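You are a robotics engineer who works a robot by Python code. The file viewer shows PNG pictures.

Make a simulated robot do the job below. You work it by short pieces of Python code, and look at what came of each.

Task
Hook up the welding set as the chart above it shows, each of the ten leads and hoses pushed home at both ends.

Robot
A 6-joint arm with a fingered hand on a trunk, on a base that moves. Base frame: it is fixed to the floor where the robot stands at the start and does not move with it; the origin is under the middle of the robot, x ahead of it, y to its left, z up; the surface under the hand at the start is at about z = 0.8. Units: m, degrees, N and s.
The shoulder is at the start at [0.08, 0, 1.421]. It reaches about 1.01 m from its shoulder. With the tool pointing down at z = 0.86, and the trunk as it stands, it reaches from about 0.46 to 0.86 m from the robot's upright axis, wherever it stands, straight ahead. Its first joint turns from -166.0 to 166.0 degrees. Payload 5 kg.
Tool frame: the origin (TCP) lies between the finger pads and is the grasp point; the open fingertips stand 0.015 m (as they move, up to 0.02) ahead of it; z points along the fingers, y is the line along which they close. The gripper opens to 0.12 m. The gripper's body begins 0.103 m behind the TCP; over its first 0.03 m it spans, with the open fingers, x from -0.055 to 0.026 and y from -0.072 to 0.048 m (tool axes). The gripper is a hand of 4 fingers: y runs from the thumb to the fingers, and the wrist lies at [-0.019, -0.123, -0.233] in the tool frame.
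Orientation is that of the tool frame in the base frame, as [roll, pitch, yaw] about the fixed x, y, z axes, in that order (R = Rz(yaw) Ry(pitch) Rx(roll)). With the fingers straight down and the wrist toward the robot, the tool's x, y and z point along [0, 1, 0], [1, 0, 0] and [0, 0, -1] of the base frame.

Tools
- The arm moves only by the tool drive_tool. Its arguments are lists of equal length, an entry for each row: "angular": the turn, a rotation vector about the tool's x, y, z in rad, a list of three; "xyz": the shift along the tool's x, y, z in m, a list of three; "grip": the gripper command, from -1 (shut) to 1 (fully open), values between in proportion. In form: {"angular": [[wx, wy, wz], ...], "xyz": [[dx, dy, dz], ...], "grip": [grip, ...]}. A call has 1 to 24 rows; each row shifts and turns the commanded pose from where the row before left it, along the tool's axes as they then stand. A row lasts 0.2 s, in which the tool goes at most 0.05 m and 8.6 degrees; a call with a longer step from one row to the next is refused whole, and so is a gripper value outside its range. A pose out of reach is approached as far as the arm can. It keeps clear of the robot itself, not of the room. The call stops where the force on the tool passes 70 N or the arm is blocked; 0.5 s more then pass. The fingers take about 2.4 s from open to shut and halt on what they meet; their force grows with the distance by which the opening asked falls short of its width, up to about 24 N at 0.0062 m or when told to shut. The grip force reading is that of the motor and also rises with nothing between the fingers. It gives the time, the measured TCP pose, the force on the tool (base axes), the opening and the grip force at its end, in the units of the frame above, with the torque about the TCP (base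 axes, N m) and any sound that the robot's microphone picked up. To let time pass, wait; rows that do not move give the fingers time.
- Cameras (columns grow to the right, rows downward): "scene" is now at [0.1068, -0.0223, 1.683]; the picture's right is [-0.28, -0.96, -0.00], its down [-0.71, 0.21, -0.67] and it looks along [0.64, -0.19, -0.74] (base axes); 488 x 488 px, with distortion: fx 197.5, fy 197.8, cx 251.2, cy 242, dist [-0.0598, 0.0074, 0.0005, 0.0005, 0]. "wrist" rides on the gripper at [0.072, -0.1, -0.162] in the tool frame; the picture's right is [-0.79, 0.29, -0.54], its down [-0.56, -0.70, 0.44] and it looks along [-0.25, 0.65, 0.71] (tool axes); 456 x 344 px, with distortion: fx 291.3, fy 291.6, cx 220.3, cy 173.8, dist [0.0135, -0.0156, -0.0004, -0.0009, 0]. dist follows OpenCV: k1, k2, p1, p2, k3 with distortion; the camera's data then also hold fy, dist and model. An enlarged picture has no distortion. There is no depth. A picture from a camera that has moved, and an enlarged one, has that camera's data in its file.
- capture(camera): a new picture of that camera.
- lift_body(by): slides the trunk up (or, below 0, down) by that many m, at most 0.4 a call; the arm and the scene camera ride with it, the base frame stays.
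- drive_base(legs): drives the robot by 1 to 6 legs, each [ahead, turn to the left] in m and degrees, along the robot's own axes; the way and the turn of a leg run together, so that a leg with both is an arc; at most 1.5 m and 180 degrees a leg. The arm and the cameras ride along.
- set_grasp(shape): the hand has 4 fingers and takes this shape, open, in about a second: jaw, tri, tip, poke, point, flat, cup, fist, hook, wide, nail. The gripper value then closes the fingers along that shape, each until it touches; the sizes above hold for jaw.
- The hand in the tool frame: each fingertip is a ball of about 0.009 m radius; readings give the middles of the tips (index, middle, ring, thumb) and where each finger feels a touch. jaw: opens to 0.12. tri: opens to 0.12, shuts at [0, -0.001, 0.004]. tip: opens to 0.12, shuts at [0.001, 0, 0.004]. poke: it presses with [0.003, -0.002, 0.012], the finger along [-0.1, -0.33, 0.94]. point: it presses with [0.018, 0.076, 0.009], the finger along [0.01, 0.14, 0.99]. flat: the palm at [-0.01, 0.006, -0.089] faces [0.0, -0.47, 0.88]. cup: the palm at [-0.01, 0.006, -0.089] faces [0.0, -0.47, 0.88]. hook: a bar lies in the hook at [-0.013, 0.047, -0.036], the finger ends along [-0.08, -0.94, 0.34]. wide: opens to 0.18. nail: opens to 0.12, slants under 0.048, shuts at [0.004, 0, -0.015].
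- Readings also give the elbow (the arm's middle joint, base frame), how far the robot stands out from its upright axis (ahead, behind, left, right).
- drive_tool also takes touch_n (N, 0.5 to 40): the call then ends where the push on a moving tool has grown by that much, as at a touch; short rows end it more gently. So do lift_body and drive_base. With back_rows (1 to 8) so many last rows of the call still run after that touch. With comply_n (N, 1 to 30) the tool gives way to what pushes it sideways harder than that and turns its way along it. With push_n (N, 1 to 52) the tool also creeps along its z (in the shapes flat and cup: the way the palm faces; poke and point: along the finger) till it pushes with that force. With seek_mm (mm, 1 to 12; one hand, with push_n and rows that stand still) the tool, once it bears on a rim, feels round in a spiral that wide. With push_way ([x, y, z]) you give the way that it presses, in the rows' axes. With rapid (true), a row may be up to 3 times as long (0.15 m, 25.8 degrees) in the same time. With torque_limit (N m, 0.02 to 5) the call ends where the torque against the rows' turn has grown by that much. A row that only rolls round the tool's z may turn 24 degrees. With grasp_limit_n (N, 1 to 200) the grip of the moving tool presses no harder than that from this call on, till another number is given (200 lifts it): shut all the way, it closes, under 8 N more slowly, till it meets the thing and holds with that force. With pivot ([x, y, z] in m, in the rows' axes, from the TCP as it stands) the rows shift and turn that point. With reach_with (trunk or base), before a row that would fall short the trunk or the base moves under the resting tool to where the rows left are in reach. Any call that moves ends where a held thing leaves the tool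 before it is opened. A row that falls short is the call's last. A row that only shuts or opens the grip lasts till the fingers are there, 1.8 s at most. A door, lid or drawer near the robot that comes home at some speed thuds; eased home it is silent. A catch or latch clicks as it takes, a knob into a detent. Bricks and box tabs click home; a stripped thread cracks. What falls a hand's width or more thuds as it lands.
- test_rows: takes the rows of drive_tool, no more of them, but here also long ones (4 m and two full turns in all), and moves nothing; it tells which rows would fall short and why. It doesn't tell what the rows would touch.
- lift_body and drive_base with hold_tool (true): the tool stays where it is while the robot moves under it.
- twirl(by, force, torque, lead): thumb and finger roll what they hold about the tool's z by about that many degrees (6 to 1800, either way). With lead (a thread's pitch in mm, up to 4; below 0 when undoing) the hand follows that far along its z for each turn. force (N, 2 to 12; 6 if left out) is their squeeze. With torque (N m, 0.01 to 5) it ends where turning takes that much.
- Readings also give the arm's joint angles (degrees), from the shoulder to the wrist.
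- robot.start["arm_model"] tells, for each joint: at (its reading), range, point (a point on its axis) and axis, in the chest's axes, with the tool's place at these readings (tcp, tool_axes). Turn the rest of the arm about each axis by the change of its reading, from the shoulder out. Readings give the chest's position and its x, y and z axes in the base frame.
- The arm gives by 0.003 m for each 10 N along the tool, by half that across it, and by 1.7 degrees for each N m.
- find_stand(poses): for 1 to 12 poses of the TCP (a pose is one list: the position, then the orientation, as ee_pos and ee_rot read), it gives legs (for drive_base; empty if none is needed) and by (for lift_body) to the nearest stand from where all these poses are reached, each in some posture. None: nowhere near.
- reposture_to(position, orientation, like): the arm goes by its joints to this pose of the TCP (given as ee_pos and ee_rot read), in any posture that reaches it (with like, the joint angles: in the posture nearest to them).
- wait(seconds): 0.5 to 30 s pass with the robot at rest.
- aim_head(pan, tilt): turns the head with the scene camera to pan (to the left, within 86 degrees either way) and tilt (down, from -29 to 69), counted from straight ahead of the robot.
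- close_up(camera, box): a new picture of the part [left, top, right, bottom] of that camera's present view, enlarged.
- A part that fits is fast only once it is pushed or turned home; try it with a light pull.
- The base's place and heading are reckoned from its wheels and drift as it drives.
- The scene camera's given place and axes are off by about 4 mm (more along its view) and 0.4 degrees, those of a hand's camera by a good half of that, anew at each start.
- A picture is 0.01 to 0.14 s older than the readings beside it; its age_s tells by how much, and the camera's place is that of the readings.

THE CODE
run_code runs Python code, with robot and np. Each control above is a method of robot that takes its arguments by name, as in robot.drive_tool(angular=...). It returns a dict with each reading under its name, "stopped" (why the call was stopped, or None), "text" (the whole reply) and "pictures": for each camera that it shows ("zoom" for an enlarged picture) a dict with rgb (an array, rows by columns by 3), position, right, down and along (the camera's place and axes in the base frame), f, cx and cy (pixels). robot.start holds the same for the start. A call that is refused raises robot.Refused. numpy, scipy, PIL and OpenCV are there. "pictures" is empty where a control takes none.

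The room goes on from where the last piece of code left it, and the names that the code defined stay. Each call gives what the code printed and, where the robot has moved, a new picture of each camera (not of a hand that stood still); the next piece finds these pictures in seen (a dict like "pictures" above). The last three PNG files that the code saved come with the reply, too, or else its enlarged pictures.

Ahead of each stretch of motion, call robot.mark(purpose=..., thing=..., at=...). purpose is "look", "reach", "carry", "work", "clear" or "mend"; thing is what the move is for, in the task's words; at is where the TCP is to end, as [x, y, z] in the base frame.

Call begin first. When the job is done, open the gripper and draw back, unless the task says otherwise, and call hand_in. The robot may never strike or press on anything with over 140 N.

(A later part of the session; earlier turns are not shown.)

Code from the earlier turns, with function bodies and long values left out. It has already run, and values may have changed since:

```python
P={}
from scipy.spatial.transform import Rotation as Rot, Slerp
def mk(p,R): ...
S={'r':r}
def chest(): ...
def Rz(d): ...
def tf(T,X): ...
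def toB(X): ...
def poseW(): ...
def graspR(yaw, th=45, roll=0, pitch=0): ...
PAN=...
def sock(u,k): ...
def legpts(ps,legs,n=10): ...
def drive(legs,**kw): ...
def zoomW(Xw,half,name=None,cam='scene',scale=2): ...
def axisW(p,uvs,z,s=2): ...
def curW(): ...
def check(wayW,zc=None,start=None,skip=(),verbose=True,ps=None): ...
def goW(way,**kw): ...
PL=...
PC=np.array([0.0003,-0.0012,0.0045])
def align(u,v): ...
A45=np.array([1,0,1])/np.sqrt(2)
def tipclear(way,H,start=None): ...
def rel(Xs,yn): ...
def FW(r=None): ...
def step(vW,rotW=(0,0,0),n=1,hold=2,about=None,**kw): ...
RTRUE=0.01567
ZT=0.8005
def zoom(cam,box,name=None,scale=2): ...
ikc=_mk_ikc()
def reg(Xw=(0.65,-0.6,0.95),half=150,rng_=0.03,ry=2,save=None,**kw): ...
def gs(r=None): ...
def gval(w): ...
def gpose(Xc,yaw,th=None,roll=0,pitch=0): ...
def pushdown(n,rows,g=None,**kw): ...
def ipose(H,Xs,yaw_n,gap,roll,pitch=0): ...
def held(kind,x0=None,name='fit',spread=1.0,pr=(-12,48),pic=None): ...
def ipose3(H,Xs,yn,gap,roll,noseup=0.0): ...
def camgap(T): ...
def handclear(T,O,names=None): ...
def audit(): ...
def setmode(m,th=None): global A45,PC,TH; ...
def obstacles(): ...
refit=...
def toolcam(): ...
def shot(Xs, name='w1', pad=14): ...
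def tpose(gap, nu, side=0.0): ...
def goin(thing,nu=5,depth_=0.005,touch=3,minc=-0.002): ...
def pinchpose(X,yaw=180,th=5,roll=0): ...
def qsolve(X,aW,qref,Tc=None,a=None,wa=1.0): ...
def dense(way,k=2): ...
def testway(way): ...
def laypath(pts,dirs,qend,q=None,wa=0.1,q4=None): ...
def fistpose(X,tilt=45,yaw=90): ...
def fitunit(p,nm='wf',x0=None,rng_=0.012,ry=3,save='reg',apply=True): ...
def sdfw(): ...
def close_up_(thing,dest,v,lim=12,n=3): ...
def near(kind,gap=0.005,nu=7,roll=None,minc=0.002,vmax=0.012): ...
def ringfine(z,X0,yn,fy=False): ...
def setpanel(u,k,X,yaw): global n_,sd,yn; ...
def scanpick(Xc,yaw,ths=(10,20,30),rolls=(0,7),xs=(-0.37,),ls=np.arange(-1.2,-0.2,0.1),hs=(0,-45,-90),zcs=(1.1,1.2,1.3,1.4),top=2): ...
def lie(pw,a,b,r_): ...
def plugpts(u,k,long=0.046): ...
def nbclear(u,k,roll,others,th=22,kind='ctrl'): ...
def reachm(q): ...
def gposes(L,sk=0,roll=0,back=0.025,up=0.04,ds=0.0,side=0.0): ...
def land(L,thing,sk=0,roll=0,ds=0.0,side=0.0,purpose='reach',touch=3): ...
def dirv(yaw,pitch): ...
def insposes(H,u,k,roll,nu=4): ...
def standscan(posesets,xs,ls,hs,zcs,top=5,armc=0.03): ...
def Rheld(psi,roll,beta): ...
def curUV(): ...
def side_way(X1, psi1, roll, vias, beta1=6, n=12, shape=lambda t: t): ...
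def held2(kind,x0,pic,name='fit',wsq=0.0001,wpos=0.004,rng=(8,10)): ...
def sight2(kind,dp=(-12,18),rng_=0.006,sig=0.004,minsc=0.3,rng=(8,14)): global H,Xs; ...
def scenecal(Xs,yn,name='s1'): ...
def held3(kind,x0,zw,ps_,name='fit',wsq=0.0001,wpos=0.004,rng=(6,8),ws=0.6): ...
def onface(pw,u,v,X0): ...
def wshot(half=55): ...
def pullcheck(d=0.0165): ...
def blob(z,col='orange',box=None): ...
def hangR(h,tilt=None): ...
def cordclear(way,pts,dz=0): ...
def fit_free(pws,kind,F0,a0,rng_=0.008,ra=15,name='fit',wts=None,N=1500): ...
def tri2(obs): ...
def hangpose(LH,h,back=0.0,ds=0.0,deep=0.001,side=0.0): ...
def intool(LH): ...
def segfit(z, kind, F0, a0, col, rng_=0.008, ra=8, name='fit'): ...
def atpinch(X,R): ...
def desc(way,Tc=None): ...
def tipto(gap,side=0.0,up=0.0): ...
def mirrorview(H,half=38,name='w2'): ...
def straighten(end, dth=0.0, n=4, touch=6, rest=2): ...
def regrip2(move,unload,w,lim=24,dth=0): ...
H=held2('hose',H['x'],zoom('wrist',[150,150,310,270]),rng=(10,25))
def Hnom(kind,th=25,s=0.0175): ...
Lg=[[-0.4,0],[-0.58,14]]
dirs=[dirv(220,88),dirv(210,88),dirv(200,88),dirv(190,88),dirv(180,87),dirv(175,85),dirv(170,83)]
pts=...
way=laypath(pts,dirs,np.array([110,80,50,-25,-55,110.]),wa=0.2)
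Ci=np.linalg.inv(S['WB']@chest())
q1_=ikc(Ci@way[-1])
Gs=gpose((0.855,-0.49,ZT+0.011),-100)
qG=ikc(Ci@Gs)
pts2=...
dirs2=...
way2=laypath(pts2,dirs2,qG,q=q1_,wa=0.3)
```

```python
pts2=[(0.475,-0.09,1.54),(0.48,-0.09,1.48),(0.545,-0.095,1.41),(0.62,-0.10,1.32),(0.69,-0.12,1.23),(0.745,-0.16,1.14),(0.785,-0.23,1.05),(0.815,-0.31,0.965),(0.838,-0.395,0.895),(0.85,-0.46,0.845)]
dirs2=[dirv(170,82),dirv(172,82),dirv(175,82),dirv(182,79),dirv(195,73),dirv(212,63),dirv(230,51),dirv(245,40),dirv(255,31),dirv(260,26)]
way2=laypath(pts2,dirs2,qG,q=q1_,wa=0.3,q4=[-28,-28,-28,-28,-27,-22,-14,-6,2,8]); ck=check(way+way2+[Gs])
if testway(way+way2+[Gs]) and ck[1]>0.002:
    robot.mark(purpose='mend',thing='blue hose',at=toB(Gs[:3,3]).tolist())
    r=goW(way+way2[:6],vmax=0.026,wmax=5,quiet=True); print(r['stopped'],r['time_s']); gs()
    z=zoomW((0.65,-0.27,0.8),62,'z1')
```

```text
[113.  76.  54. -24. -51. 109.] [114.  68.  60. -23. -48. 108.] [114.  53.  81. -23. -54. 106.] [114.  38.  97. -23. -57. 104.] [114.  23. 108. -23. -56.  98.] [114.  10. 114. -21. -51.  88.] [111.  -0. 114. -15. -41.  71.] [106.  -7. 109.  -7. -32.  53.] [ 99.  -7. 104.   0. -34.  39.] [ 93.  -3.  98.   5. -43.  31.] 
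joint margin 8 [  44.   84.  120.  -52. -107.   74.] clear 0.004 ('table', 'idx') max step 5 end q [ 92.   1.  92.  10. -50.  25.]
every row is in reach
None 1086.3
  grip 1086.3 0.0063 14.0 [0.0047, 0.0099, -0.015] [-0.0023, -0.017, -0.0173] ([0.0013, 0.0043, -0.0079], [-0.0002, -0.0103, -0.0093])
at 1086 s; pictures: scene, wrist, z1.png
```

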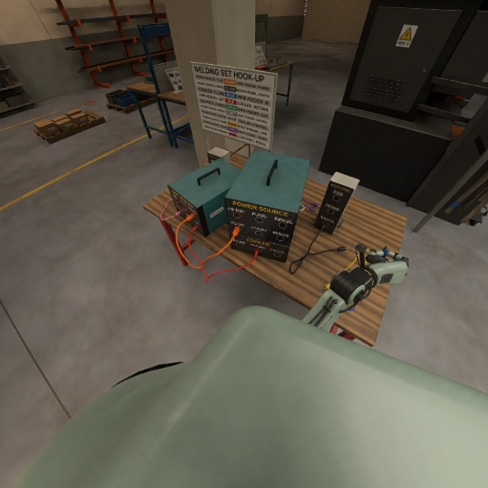

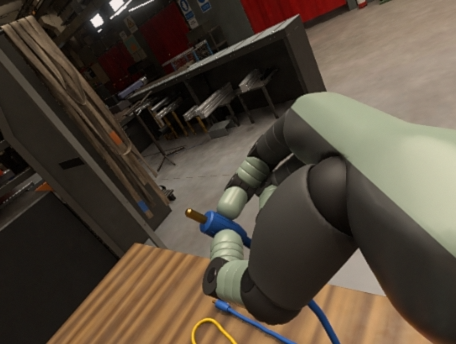

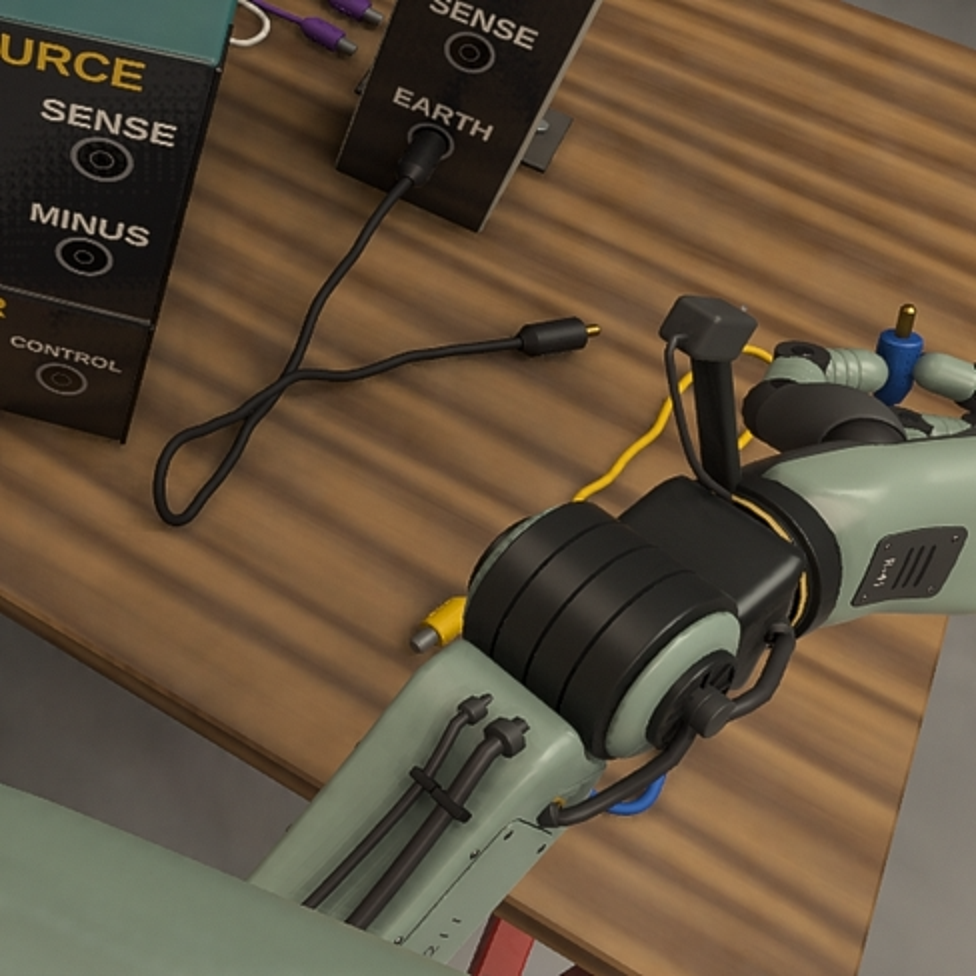

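```python
r=goW(way2[6:],vmax=0.025,wmax=5,quiet=True); print(r['stopped'],r['time_s']); gs()
z=zoomW((0.68,-0.3,0.8),66,'z1')
H=held2('hose',H['x'],zoom('wrist',[150,150,310,270]),rng=(10,25)); print('th_eff',TH-H['x'][4],curW()[:3,:3]@H['a'])
```

```text
None 1090.5
  grip 1090.5 0.0063 14.2 [0.0047, 0.0099, -0.015] [-0.0023, -0.017, -0.0173] ([0.0011, 0.0049, -0.0088], [0.001, -0.0111, -0.0102])
held2 [-0.5 -0.  15.7 -7.4 24.8] score 0.79 tip [ 0.0315 -0.0075 -0.0088] next [(0.79, -7, 25), (0.79, -7, 25), (0.79, -7, 25), (0.79, -7, 25), (0.79, -7, 25)]
th_eff 1.220961436819799 [-0.0773 -0.8948  0.4397]
at 1091 s; pictures: scene, wrist, z1.png, fit.png
```

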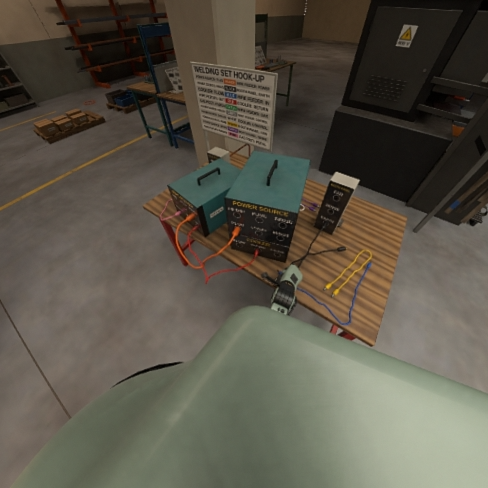

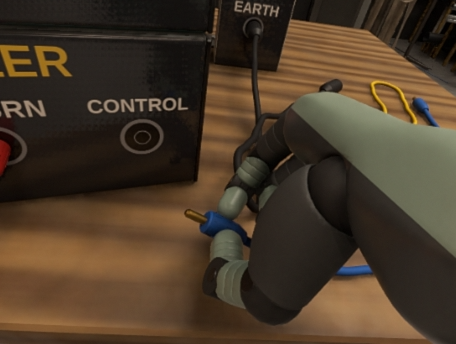

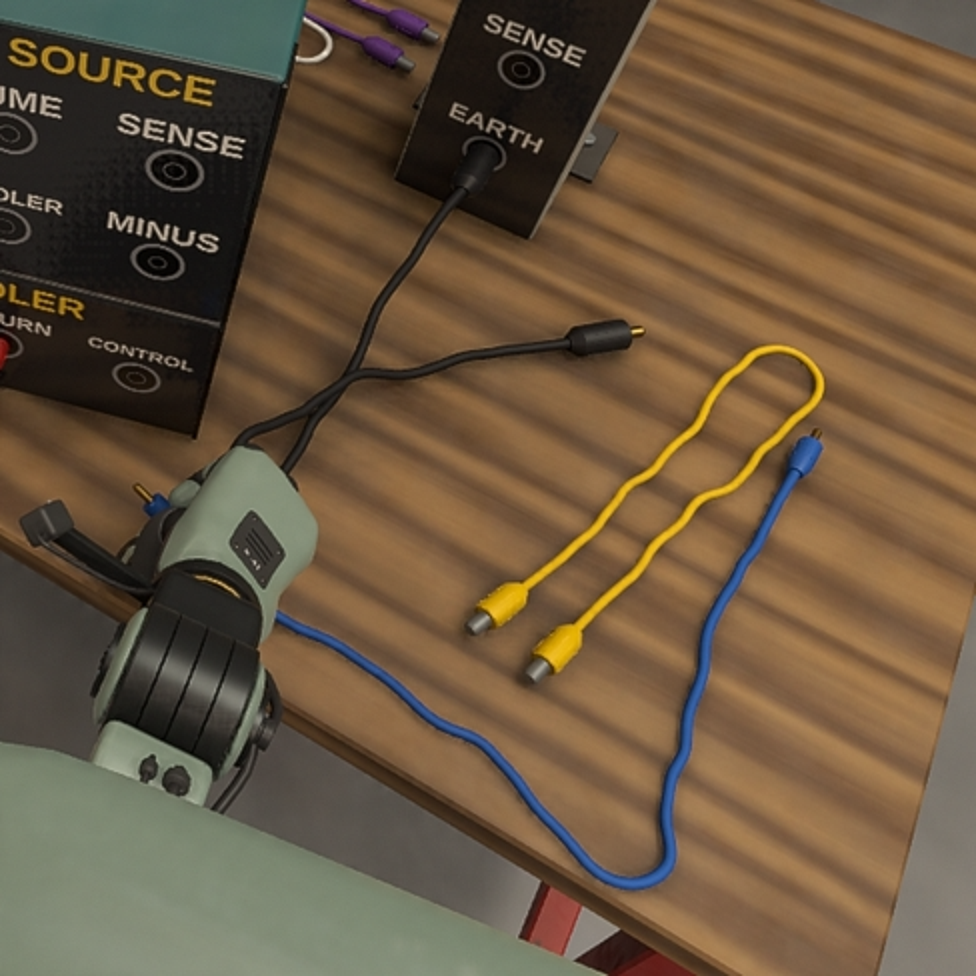

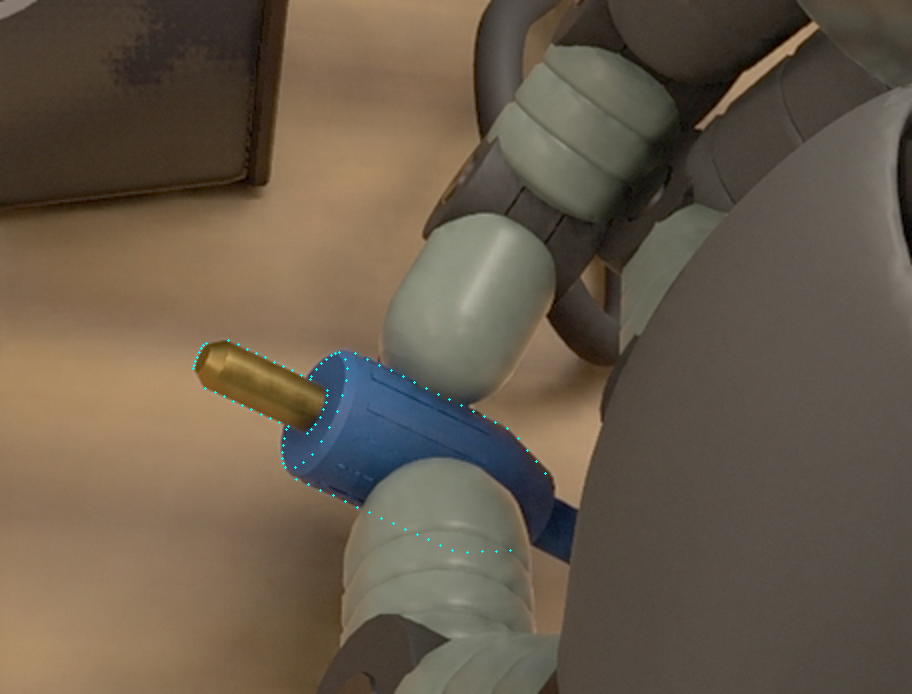

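```python
Gs=gpose((0.852,-0.482,ZT+0.011),-97); T1=Gs.copy(); T1[2,3]+=0.009
r=goW([T1],vmax=0.015,wmax=5,quiet=True,nmin=2)
r=robot.drive_tool(angular=[[0,0,0]]*3,xyz=[(Gs[:3,:3].T@[0,0,-0.004]).tolist()]*3,grip=[-1]*3,touch_n=4); S['r']=r; print(r['stopped'] and r['stopped'][:30],tf(curW(),PC))
S['grip']=gval(0.026); r=robot.drive_tool(angular=[[0,0,0]]*2,xyz=[[0,0,0]]*2,grip=[S['grip']]*2); S['r']=r; gs()
Lg=dict(F=tf(curW(),PC)+dirv(-97,0)*0.016,a=dirv(-97,0),yaw=-97,kind='hose'); Lg=refit(Lg,half=70,rng_=0.007,ry=14)
print(Rz(-Lg['yaw'])@(tf(curW(),PC)-Lg['F'])*1000)
```

```text
stopped in row 3: the force on [ 0.8524 -0.4823  0.8161]
  grip 1094.8 0.0277 0.0 [0.0042, 0.0225, -0.0145] [0.0024, -0.0241, -0.0162] None
lying F [ 0.8552 -0.4971  0.8085] yaw -85.9 shift [ 4.9  1.2 11.1] score 0.63
[-14.6401  -1.4098   9.1614]
at 1095 s; pictures: scene, wrist, fit.png
```

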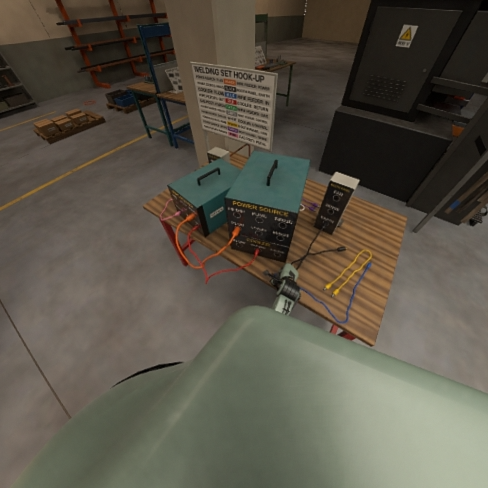

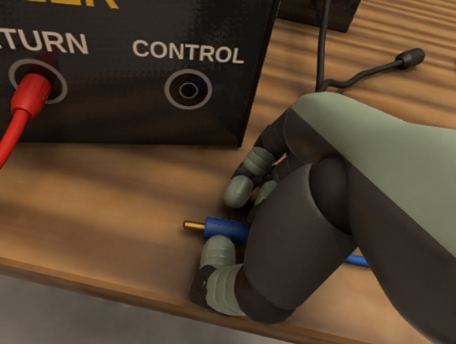

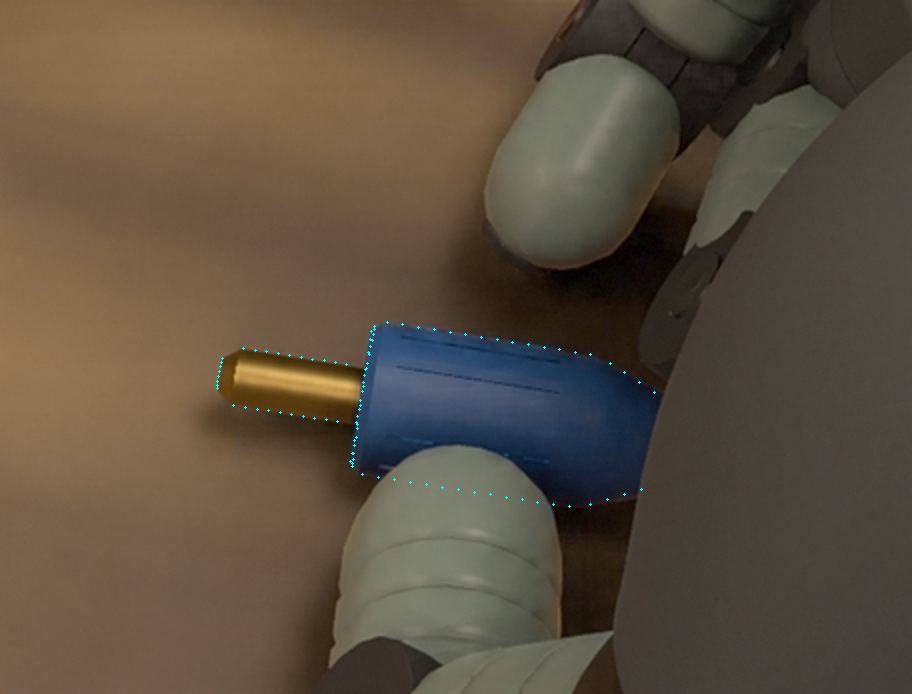

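```python
G,_=gposes(Lg,ds=0.0035); G=gpose(tf(G,PC)+[0,0,0.001],Lg['yaw']-2)
robot.mark(purpose='mend',thing='blue hose plug',at=toB(G[:3,3]).tolist())
r=goW([G],vmax=0.01,wmax=5,quiet=True,nmin=2)
r=pushdown(4.5,2); r=pushdown(4.5,3,g=-1,grasp_limit_n=13); gs()
robot.mark(purpose='carry',thing='blue hose',at=toB(sock('ps','FLOW')).tolist())
r=step([0.004,-0.012,0.03],n=3,hold=1); gs()
H=held('hose'); print('th_eff',TH-H['x'][4])
```

```text
None 1096.8 Pc [ 0.8541 -0.4777  0.8098] [[0.0042, 0.0225, -0.0145], [-0.0114, -0.0044, -0.0561], [-0.0323, -0.0073, -0.0657], [0.0023, -0.0232, -0.0168]] [[-0.002, 0.0157, -0.006], None, None, [-0.0031, -0.0263, -0.0071]]
  F W [0.1 0.  3.5] T W [ 0.048 -0.076  0.02 ] tips [0.0042, 0.0225, -0.0145] [0.0023, -0.0232, -0.0168]
None 1097.9 Pc [ 0.852  -0.4798  0.8113] [[0.005, 0.0132, -0.0142], [-0.0114, -0.0044, -0.0561], [-0.0323, -0.0073, -0.0657], [0.0026, -0.0189, -0.018]] [[0.0018, 0.0099, -0.0116], None, None, [0.0012, -0.0124, -0.0107]]
  F W [ 0.6 -0.   4.8] T W [ 0.03  -0.028  0.02 ] tips [0.005, 0.0132, -0.0142] [0.0026, -0.0189, -0.018]
  grip 1097.9 0.0113 11.9 [0.005, 0.0132, -0.0142] [0.0026, -0.0189, -0.018] ([0.0018, 0.0099, -0.0116], [0.0012, -0.0124, -0.0107])
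   None 1099.1 TCP W [ 0.8589 -0.4948  0.8218] {}
  F W [ 0.2 -0.6 -0.3] T W [-0.044 -0.005 -0.03 ] tips [0.0043, 0.0118, -0.0143] [0.0032, -0.0178, -0.0173]
  grip 1099.1 0.0098 5.7 [0.0043, 0.0118, -0.0143] [0.0032, -0.0178, -0.0173] ([0.0049, 0.0058, -0.0143], [0.0041, -0.0094, -0.017])
held [-1.  -1.  17.5 -3.1 -1.2] score 0.79 tip [ 0.0329 -0.0046  0.    ] next [(0.78, -1), (0.78, -1), (0.13, 47)]
th_eff 27.151654746562542
at 1099 s; pictures: scene, wrist, fit.png
```

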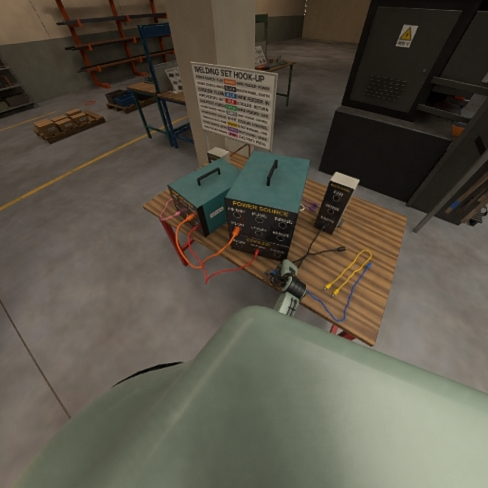

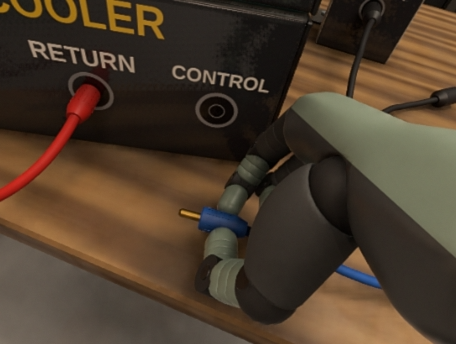

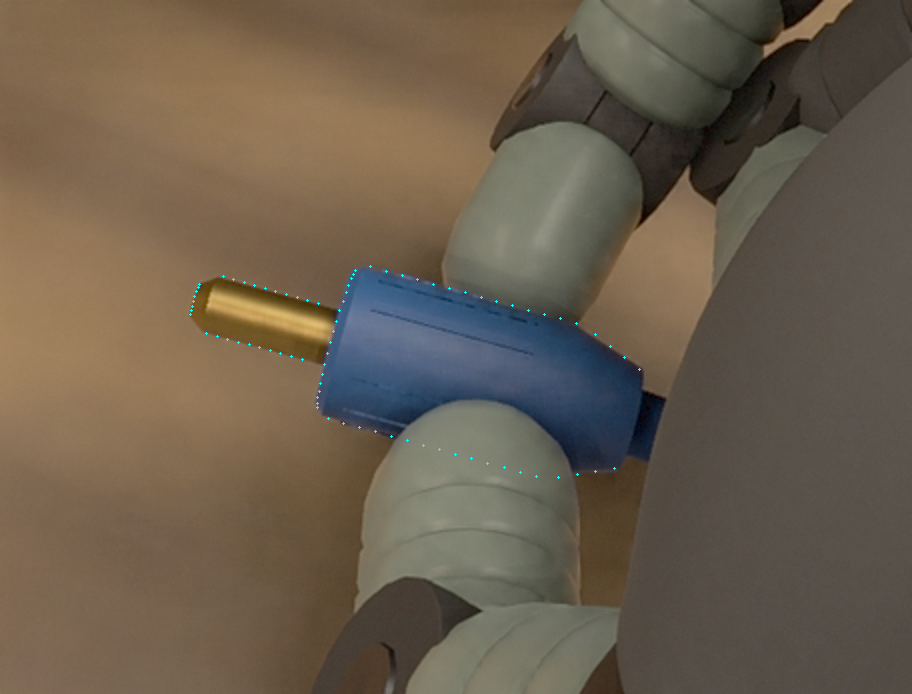

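```python
Xs=sock('ps','FLOW')-Rz(16.5)[:,0]*0.007; yn=PAN['ps']['yaw']; n_=Rz(yn)[:,0]; sd=Rz(yn)[:,1]; S['roll']=48
def hpose(X,psi,roll,nu,Hh=None):
    Hh=H if Hh is None else Hh; R=graspR(psi,TH,roll)@align(Hh['a'],A45)@Rot.from_rotvec([0,np.radians(nu),0]).as_matrix(); return mk(np.array(X,float)-R@PC,R)
Tg=ipose3(H,Xs,yn,0.02,48,5); print(tf(Tg,PC))
way=[hpose((0.872,-0.525,0.868),-102,10,6),hpose((0.888,-0.565,0.892),-118,22,8),hpose((0.898,-0.61,0.90),-134,35,8),hpose((0.90,-0.655,0.892),-148,44,7),hpose((0.892,-0.692,0.872),-158,48,6),Tg]
ck=check(way); tipclear(way,H); print(camgap(Tg)); print(testway(dense(way,2)))
for T in way: print(handclear(T,obstacles()))
```

```text
[ 0.879  -0.7138  0.8561]
joint margin 30 [ 81.   3. 105.   2. -76.  68.] clear 0.014 ('table', 'idx') max step 8 end q [ 63.  16.  84.  -4. -77. 136.]
tip clear 0.013 ps 28 / 29
(np.float64(0.06855562801670727), np.float64(1.0447382500364957))
every row is in reach
True
{}
{}
{'plug ps RETURN': 0.026}
{'plug ps RETURN': 0.021}
{'plug ps RETURN': 0.021}
{'table': 0.014, 'plug ps RETURN': 0.02}
at 1099 s; pictures: scene, wrist
```

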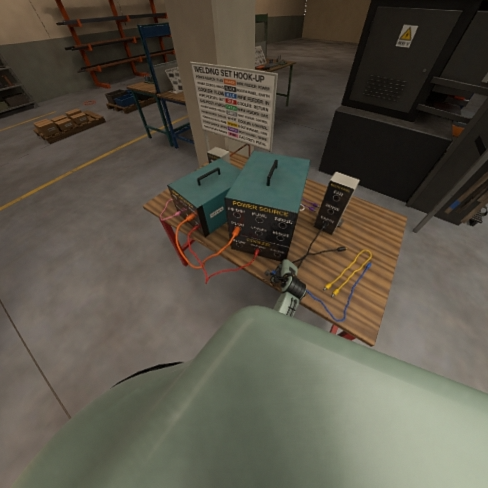

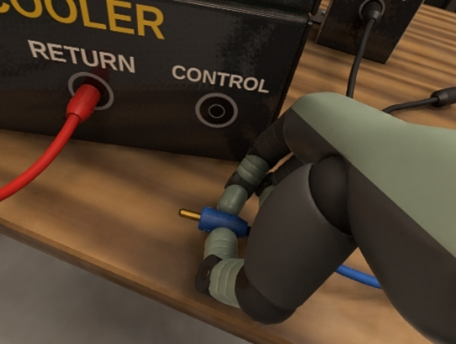

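```python
robot.mark(purpose='carry',thing='blue hose',at=toB(ipose(H,Xs,yn,-0.015,48)[:3,3]).tolist())
r=goW(way,vmax=0.02,wmax=6,quiet=True); print(r['stopped'],r['time_s']); gs(); FW()
t=sight2('hose',rng_=0.008)
z=zoomW((0.78,-0.42,0.8),75,'z1')
```

```text
None 1103.9
  grip 1103.9 0.008 6.3 [0.0053, 0.0105, -0.0144] [0.0021, -0.017, -0.0173] ([0.0029, 0.0046, -0.0127], [0.0034, -0.0122, -0.0177])
  F W [ 1.4 -0.2 -0.2] T W [-0.011 -0.019  0.   ] tips [0.0053, 0.0105, -0.0144] [0.0021, -0.017, -0.0173]
ring [ 0.8351 -0.7221  0.8576] shift (out,side,up) mm [ 8.9  4.2 -1.2] score 0.95
ringfine [ 0.835  -0.7222  0.8571] shift (out,side,up) [-0.2 -0.1 -0.4] yaw 16.6 n 120 rms 0.24
held2 [-0.8 -0.8 19.  12.  -8.2] score 0.63 tip [0.0302 0.0024 0.0041] next [(0.63, 11, -8), (0.57, 3, 5), (0.57, 3, 5), (0.57, 3, 5), (0.57, 3, 5)]
  th_eff 34
tip gap/side/up mm [11.2 -5.8 -5.6] axis side/up deg [  8.1 -12.5]
at 1107 s; pictures: scene, wrist, fit.png, z1.png
```

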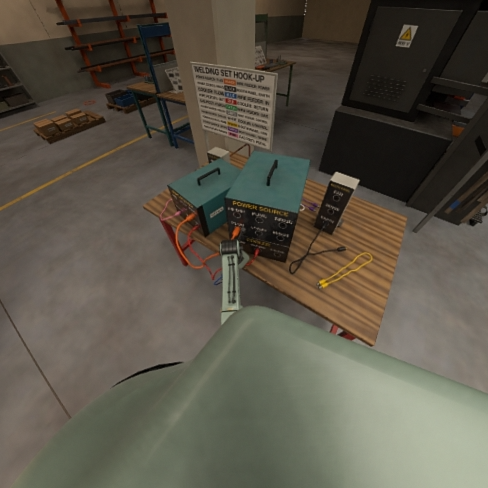

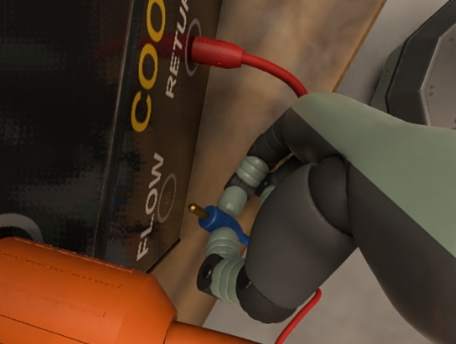

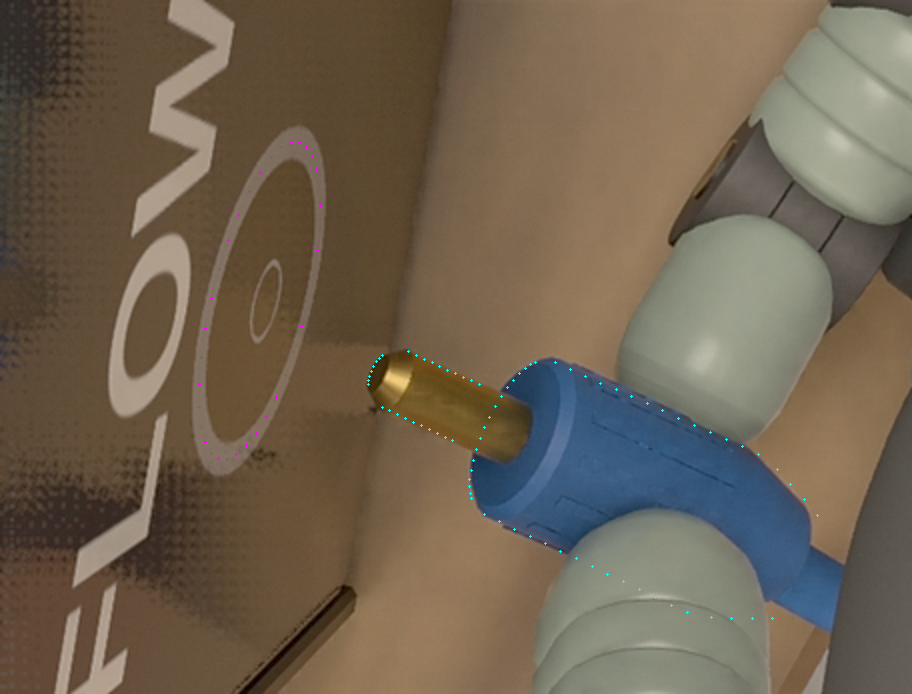

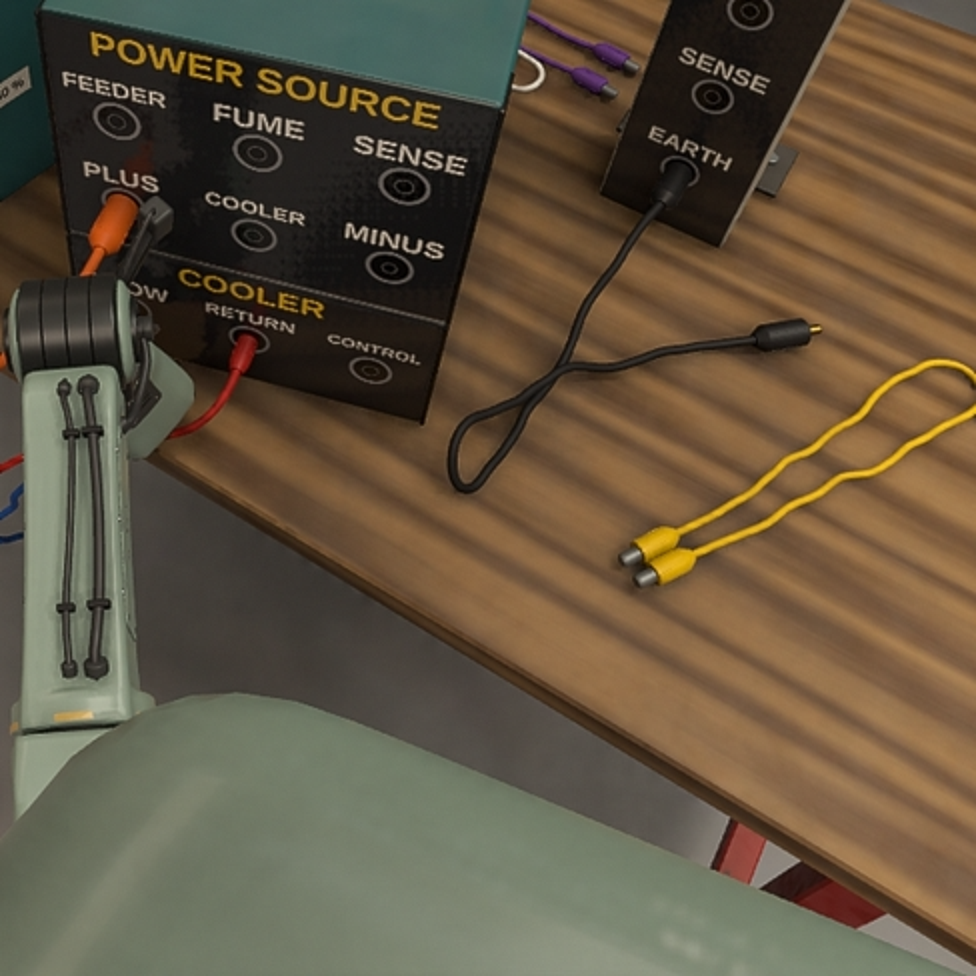

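```python
x0=np.array([0,0,17.5,-5,22]); H=held2('hose',x0,P['w1'],rng=(12,18)); print('th_eff',TH-H['x'][4]); rel(Xs,yn); print(camgap(curW()))
```

```text
held2 [  0.   -1.5  18.2 -11.7  29.8] score 0.72 tip [ 0.0357 -0.0105 -0.0159] next [(0.72, -12, 30), (0.72, -12, 30), (0.72, -12, 30), (0.72, -12, 30), (0.72, -12, 30)]
th_eff -3.7970897383789293
tip gap/side/up mm [16.5  0.2 17.4] axis side/up deg [18.5 30.2]
(np.float64(0.05913610496916534), np.float64(1.045709637201094))
at 1107 s; pictures: fit.png
```

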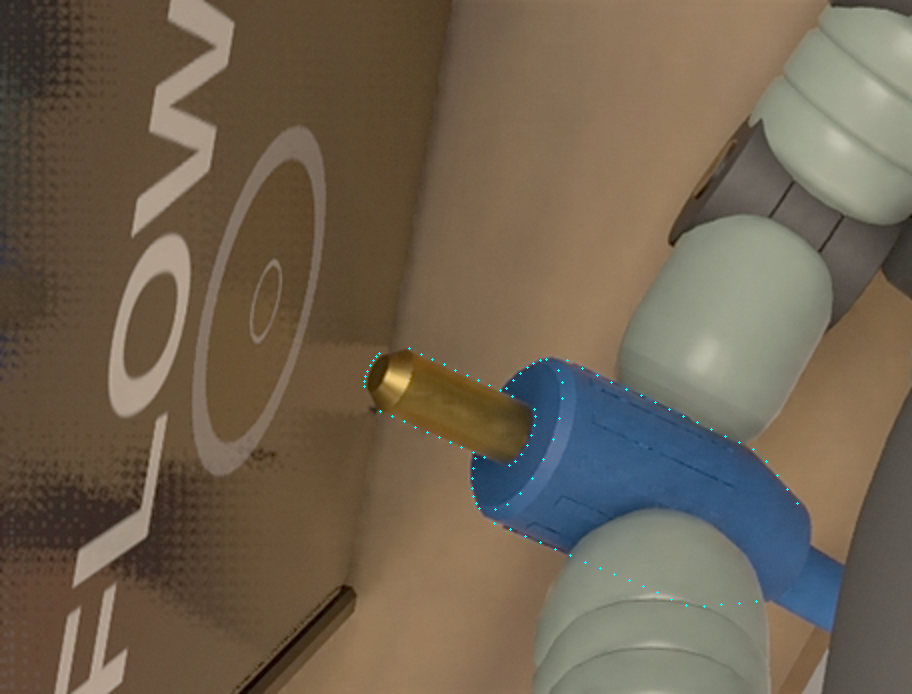

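```python
robot.mark(purpose='mend',thing='blue hose',at=toB(curW()[:3,3]).tolist())
r=robot.drive_tool(angular=[[0,0,0]]*3,xyz=[[0,0,0]]*3,grip=[-1]*3,grasp_limit_n=15); S['r']=r; gs(); print(r['text'][-900:])
t=sight2('hose',rng_=0.003,sig=0.003,rng=(8,12))
```

```text
grip 1107.4 0.0074 6.3 [0.005, 0.0101, -0.0159] [0.0021, -0.017, -0.0173] ([0.0035, 0.0048, -0.0147], [0.0047, -0.0118, -0.0173])
time_s: 1107.4
ee_pos: [1.1163, -0.2368, 0.8467]
ee_rot: [-128.2, -18.9, 137.5]
force: [0.1, 0.7, -1.1]
mean force: [0.11, -0.19, -0.53]
torque: [-0.02, 0.02, 0.04]
grip_width: 0.0074
gripper_force: 6.3
shape: nail
fingertips: [[0.005, 0.0101, -0.0159], [-0.0106, -0.0026, -0.0698], [-0.0331, -0.0042, -0.078], [0.0021, -0.017, -0.0173]]
touch: [[0.0035, 0.0048, -0.0147], -, -, [0.0047, -0.0118, -0.0173]]
joint angles: [62.6, 16.6, 0.0, 83.9, -3.7, -77.0, 135.9]
elbow: [1.5992, -0.1891, 1.0446]
joints allow a turn about the tool's z of: [60.0, -90.0]
trunk travel left (down, up): [-0.702, 0.138]
robot x, y, heading: [1.7876, -0.0969, -111.4]
stands out: [0.404, 0.296, 0.338, 0.578]
chest position: [1.7817, -0.0969, 1.4239]
chest axes: [[-0.3667, -0.9303, -0.0001], [0.9303, -0.3667, 0.0002], [-0.0002, 0.0, 1.0]]
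head pan, tilt: [-66.7, 52.4]
ring [ 0.8353 -0.722   0.858 ] shift (out,side,up) mm [0.4 0.1 0.9] score 0.95
ringfine [ 0.8351 -0.7222  0.8572] shift (out,side,up) [-0.3 -0.2 -0.8] yaw 16.6 n 120 rms 0.25
held2 [ -0.5  -2.   16.6 -12.9  40. ] score 0.74 tip [ 0.0345 -0.0111 -0.0215] next [(0.74, -13, 40), (0.74, -13, 40), (0.74, -13, 40), (0.74, -13, 40), (0.74, -13, 40)]
  th_eff -14
tip gap/side/up mm [20.4  2.7 20.9] axis side/up deg [23.3 37.5]
at 1108 s; pictures: scene, wrist, fit.png
```

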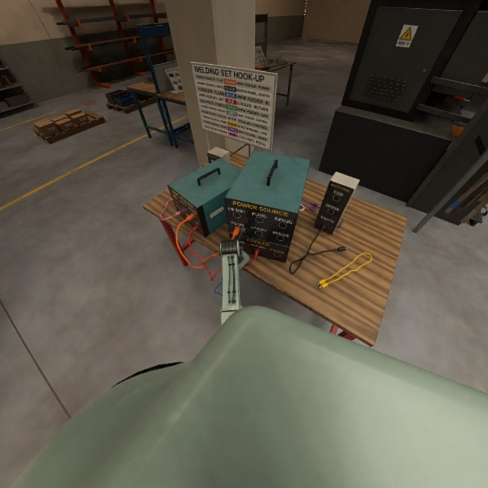

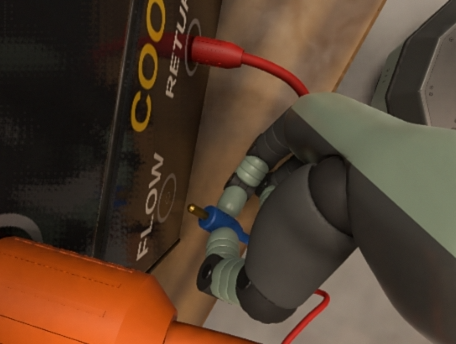

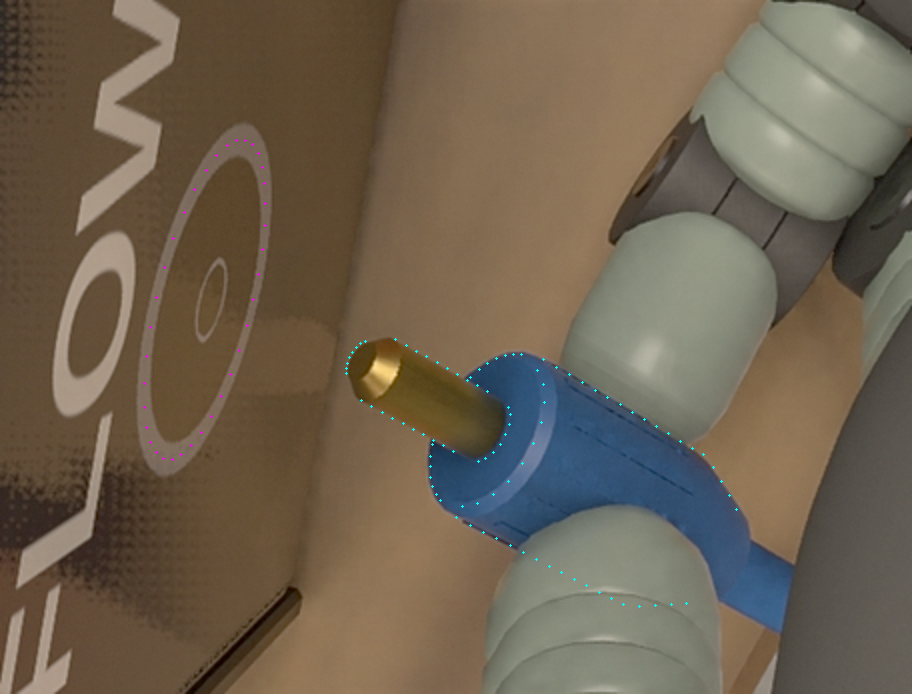

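```python
r=robot.drive_tool(angular=[[0,0,0]]*1,xyz=[[0,0,0]]*1,grip=[gval(0.0036)]); S['r']=r; gs()
r=robot.drive_tool(angular=[[0,0,0]]*3,xyz=[[0,0,0]]*3,grip=[-1]*3,grasp_limit_n=15); S['r']=r; gs()
z=zoomW((1.0,-0.75,0.62),45,'z1')
```

```text
grip 1110.4 0.0075 6.9 [0.0061, 0.0112, -0.0154] [0.0021, -0.017, -0.0173] ([0.0039, 0.005, -0.014], [0.0042, -0.0123, -0.0172])
  grip 1111.3 0.0075 7.2 [0.0061, 0.0112, -0.0154] [0.0021, -0.017, -0.0173] ([0.0041, 0.005, -0.0141], [0.004, -0.0123, -0.0173])
at 1112 s; pictures: scene, wrist, z1.png
```

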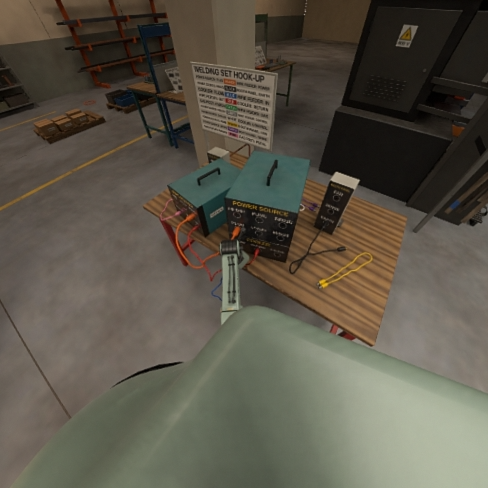

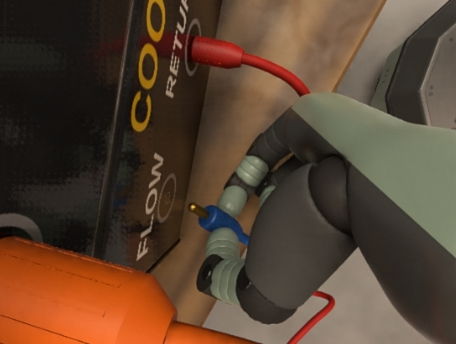

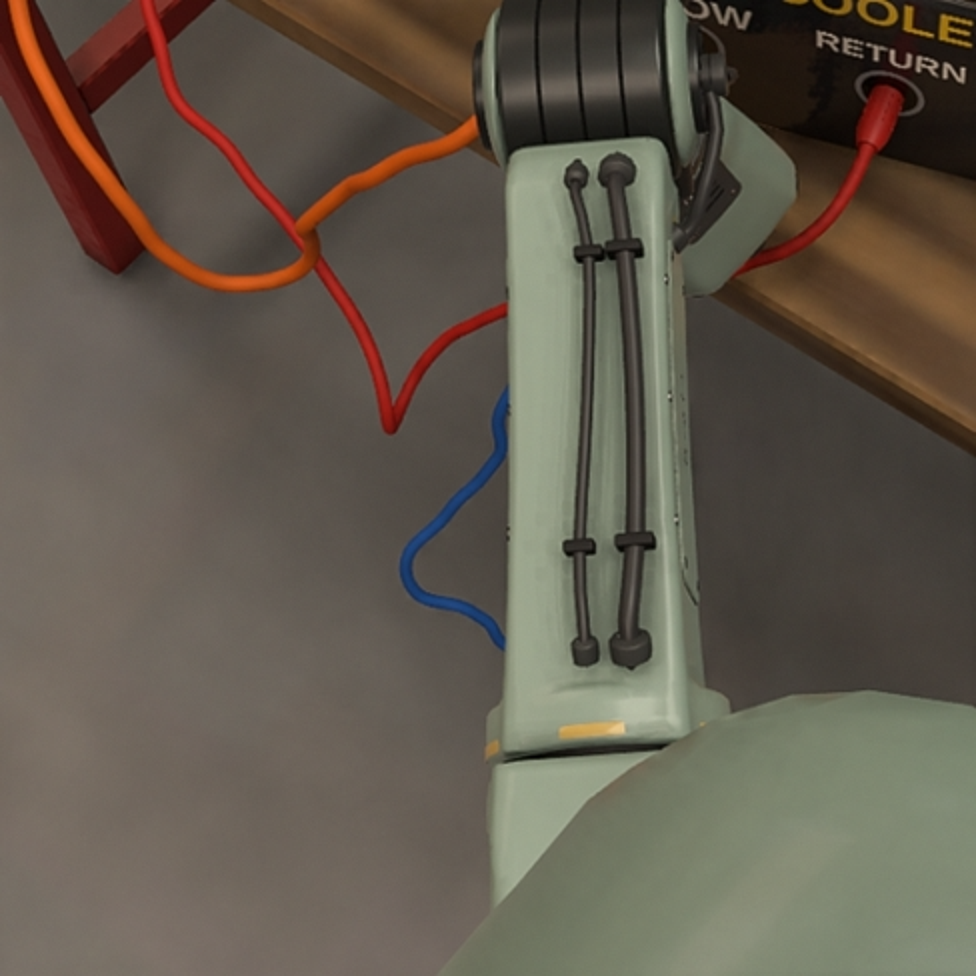

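```python
r=robot.drive_tool(angular=[[0,0,0]]*1,xyz=[[0,0,0]]*1,grip=[gval(0.0062)]); S['r']=r; gs()
r=robot.drive_tool(angular=[[0,0,0]]*3,xyz=[[0,0,0]]*3,grip=[-1]*3,grasp_limit_n=15); S['r']=r; gs()
```

```text
grip 1114.7 0.0088 4.0 [0.0054, 0.0118, -0.0152] [0.0028, -0.0178, -0.017] ([0.0024, 0.0049, -0.0125], [0.0035, -0.0112, -0.017])
  grip 1115.7 0.0084 6.8 [0.005, 0.0116, -0.0142] [0.0018, -0.0182, -0.0158] ([0.0016, 0.0053, -0.0123], [0.004, -0.0109, -0.0161])
at 1116 s; pictures: scene, wrist
```

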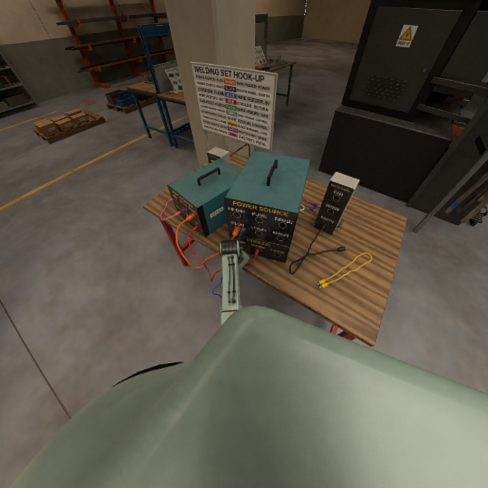

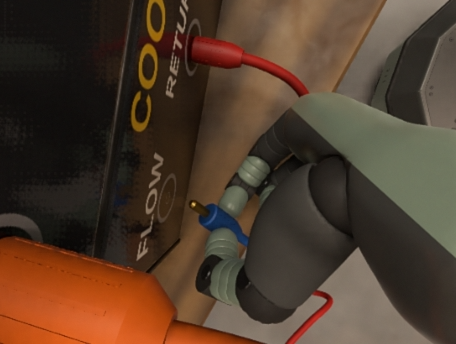

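```python
t=sight2('hose',rng_=0.003,sig=0.003,rng=(8,16)); print(PL['hose'],RTRUE)
def hookpose(roll,th,gap,side=0,up=0,yawc=0):
    # hand leaning th from the panel, rolled; yawc about tool z; tip at the given place
    R=graspR(yn+180,th,roll)@Rot.from_rotvec([0,0,np.radians(yawc)]).as_matrix(); return mk(Xs+n_*gap+sd*side+[0,0,up]-R@H['tip'],R)
for roll in (48,56,62,68):
  for th in (22,26):
    for yc in (0,8):
        T=hookpose(roll,th,0.0,yawc=yc); a=Rz(-yn)@T[:3,:3]@H['a']; q=ikc(np.linalg.inv(S['WB']@chest())@T)
        print(roll,th,yc,'slant %.0f'%np.degrees(np.arccos(-a[0])),np.degrees(np.arcsin(a[1:])).round(0),'cam %.3f'%camgap(T)[0],handclear(T,obstacles()),q.round(0))
```

```text
ring [ 0.8353 -0.7221  0.8581] shift (out,side,up) mm [0.2 0.1 1. ] score 0.95
ringfine [ 0.835  -0.7223  0.8572] shift (out,side,up) [-0.3 -0.1 -0.9] yaw 16.6 n 120 rms 0.24
held2 [-0.2 -1.4 18.2 -9.1 42.3] score 0.78 tip [ 0.0347 -0.0082 -0.0221] next [(0.78, -9, 42), (0.78, -9, 42), (0.78, -9, 42), (0.78, -9, 42), (0.78, -9, 42)]
  th_eff -16
tip gap/side/up mm [20.7  5.  19.1] axis side/up deg [27.7 35.7]
{'r': 0.008, 'body': 0.0245, 'cone': 0.008, 'pin': 0.015, 'pr': 0.003} 0.01567
48 22 0 slant 39 [20. 32.] cam 0.018 {'table': -0.002, 'ps': 0.001, 'plug ps RETURN': 0.004, 'plug ps PLUS': 0.02} [ 66.  22.  75.   3. -77. 123.]
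48 22 8 slant 38 [26. 25.] cam 0.006 {'table': 0.0, 'ps': -0.012, 'plug ps RETURN': 0.008, 'plug ps PLUS': 0.011} [ 67.  24.  73.   6. -81. 129.]
48 26 0 slant 43 [23. 34.] cam 0.028 {'table': -0.003, 'ps': 0.011, 'plug ps RETURN': 0.006, 'plug ps PLUS': 0.024} [ 65.  20.  76.   0. -74. 127.]
48 26 8 slant 42 [29. 28.] cam 0.016 {'table': -0.001, 'ps': -0.001, 'plug ps RETURN': 0.012, 'plug ps PLUS': 0.015} [ 66.  22.  74.   4. -78. 132.]
56 22 0 slant 39 [25. 28.] cam 0.018 {'table': -0.005, 'ps': 0.001, 'plug ps RETURN': 0.004} [ 69.  20.  75.  11. -74. 121.]
56 22 8 slant 38 [30. 21.] cam 0.006 {'table': -0.002, 'ps': -0.012, 'plug ps RETURN': 0.009, 'plug ps PLUS': 0.025} [ 70.  23.  73.  14. -79. 126.]
56 26 0 slant 43 [28. 30.] cam 0.028 {'table': -0.006, 'ps': 0.011, 'plug ps RETURN': 0.007} [ 68.  19.  77.   9. -71. 125.]
56 26 8 slant 42 [33. 23.] cam 0.016 {'table': -0.003, 'ps': -0.001, 'plug ps RETURN': 0.012, 'plug ps PLUS': 0.026} [ 69.  21.  75.  12. -76. 130.]
62 22 0 slant 39 [28. 25.] cam 0.018 {'table': -0.006, 'ps': 0.001, 'plug ps RETURN': 0.003} [ 71.  20.  75.  18. -72. 118.]
62 22 8 slant 38 [32. 18.] cam 0.006 {'table': -0.004, 'ps': -0.012, 'plug ps RETURN': 0.007} [ 72.  22.  73.  21. -77. 124.]
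62 26 0 slant 43 [31. 27.] cam 0.028 {'table': -0.007, 'ps': 0.011, 'plug ps RETURN': 0.008} [ 70.  18.  76.  16. -69. 123.]
62 26 8 slant 42 [35. 20.] cam 0.016 {'table': -0.005, 'ps': -0.001, 'plug ps RETURN': 0.013} [ 71.  20.  75.  19. -74. 127.]
68 22 0 slant 39 [31. 22.] cam 0.018 {'table': -0.01, 'ps': 0.001, 'plug ps RETURN': 0.002} [ 73.  19.  74.  25. -70. 116.]
68 22 8 slant 38 [34. 15.] cam 0.006 {'table': -0.007, 'ps': -0.012, 'plug ps RETURN': 0.006} [ 74.  21.  72.  27. -75. 121.]
68 26 0 slant 43 [34. 23.] cam 0.028 {'table': -0.011, 'ps': 0.011, 'plug ps RETURN': 0.008} [ 72.  18.  75.  23. -67. 120.]
68 26 8 slant 42 [38. 16.] cam 0.016 {'table': -0.008, 'ps': -0.001, 'plug ps RETURN': 0.012} [ 73.  20.  74.  26. -71. 125.]
at 1118 s; pictures: fit.png
```

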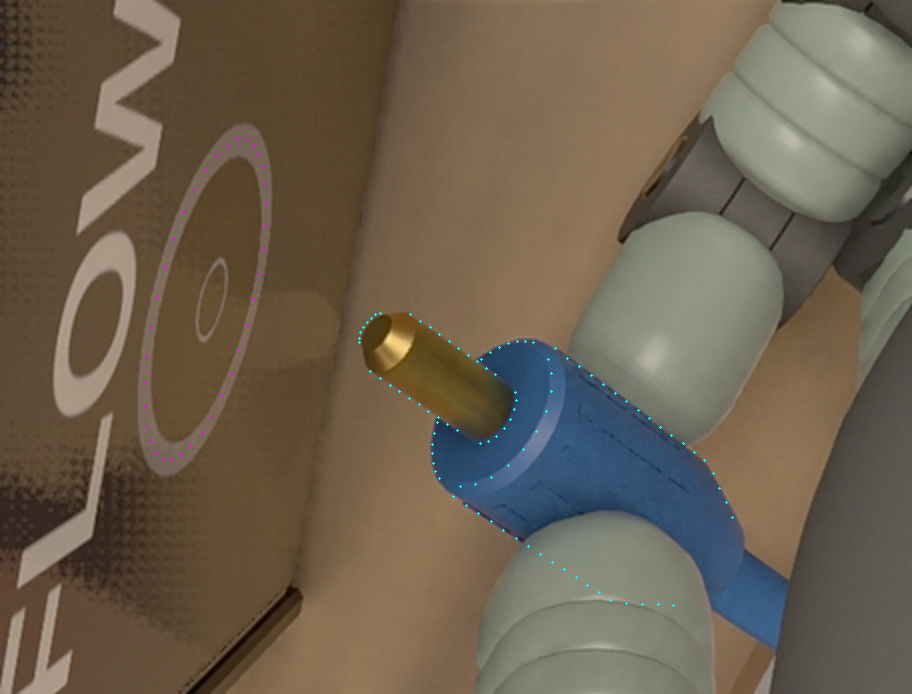

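```python
print(tf(curW(),PC),curW()[:3,:3]@H['a'])
pts=[(0.905,-0.69,0.875),(0.93,-0.645,0.92),(0.94,-0.58,1.00),(0.93,-0.50,1.11),(0.89,-0.42,1.24),(0.82,-0.33,1.37),(0.73,-0.24,1.49),(0.63,-0.16,1.56),(0.54,-0.11,1.57),(0.49,-0.09,1.53)]
dirs=[dirv(172,40),dirv(180,48),dirv(187,56),dirv(190,63),dirv(190,70),dirv(188,76),dirv(184,81),dirv(180,84),dirv(176,85),dirv(172,85)]
way=laypath(pts,dirs,np.array([113,76,54,-24,-51,109.]),wa=0.2,q4=[-4,-8,-12,-16,-20,-24,-26,-26,-26,-26]); check(way); print([round(camgap(T)[0],3) for T in way[:4]]); print(testway(dense(way,2)))
```

```text
[ 0.8791 -0.7166  0.8573] [-0.7699  0.2571  0.5841]
[ 63.  11.  94.  -5. -81. 127.] [ 64.   4. 109. -10. -84. 118.] [ 67.  -1. 126. -14. -90. 109.] [  57.    7.  130.  -55. -107.  113.] [  64.   20.  130.  -73. -107.  103.] [  80.   38.  130.  -62. -107.   88.] [  96.   58.  114.  -46. -107.   87.] [108.  71.  91. -26. -97.  92.] [111.  80.  64. -25. -81. 100.] [112.  83.  49. -25. -68. 105.] 
joint margin 3 [  72.   28.  132.  -68. -106.   94.] clear 0.020 ('table', 'idx') max step 6 end q [112.  83.  49. -25. -68. 105.]
[np.float64(0.092), np.float64(0.148), np.float64(0.199), np.float64(0.213)]
every row is in reach
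True
at 1121 s; pictures: scene, wrist
```

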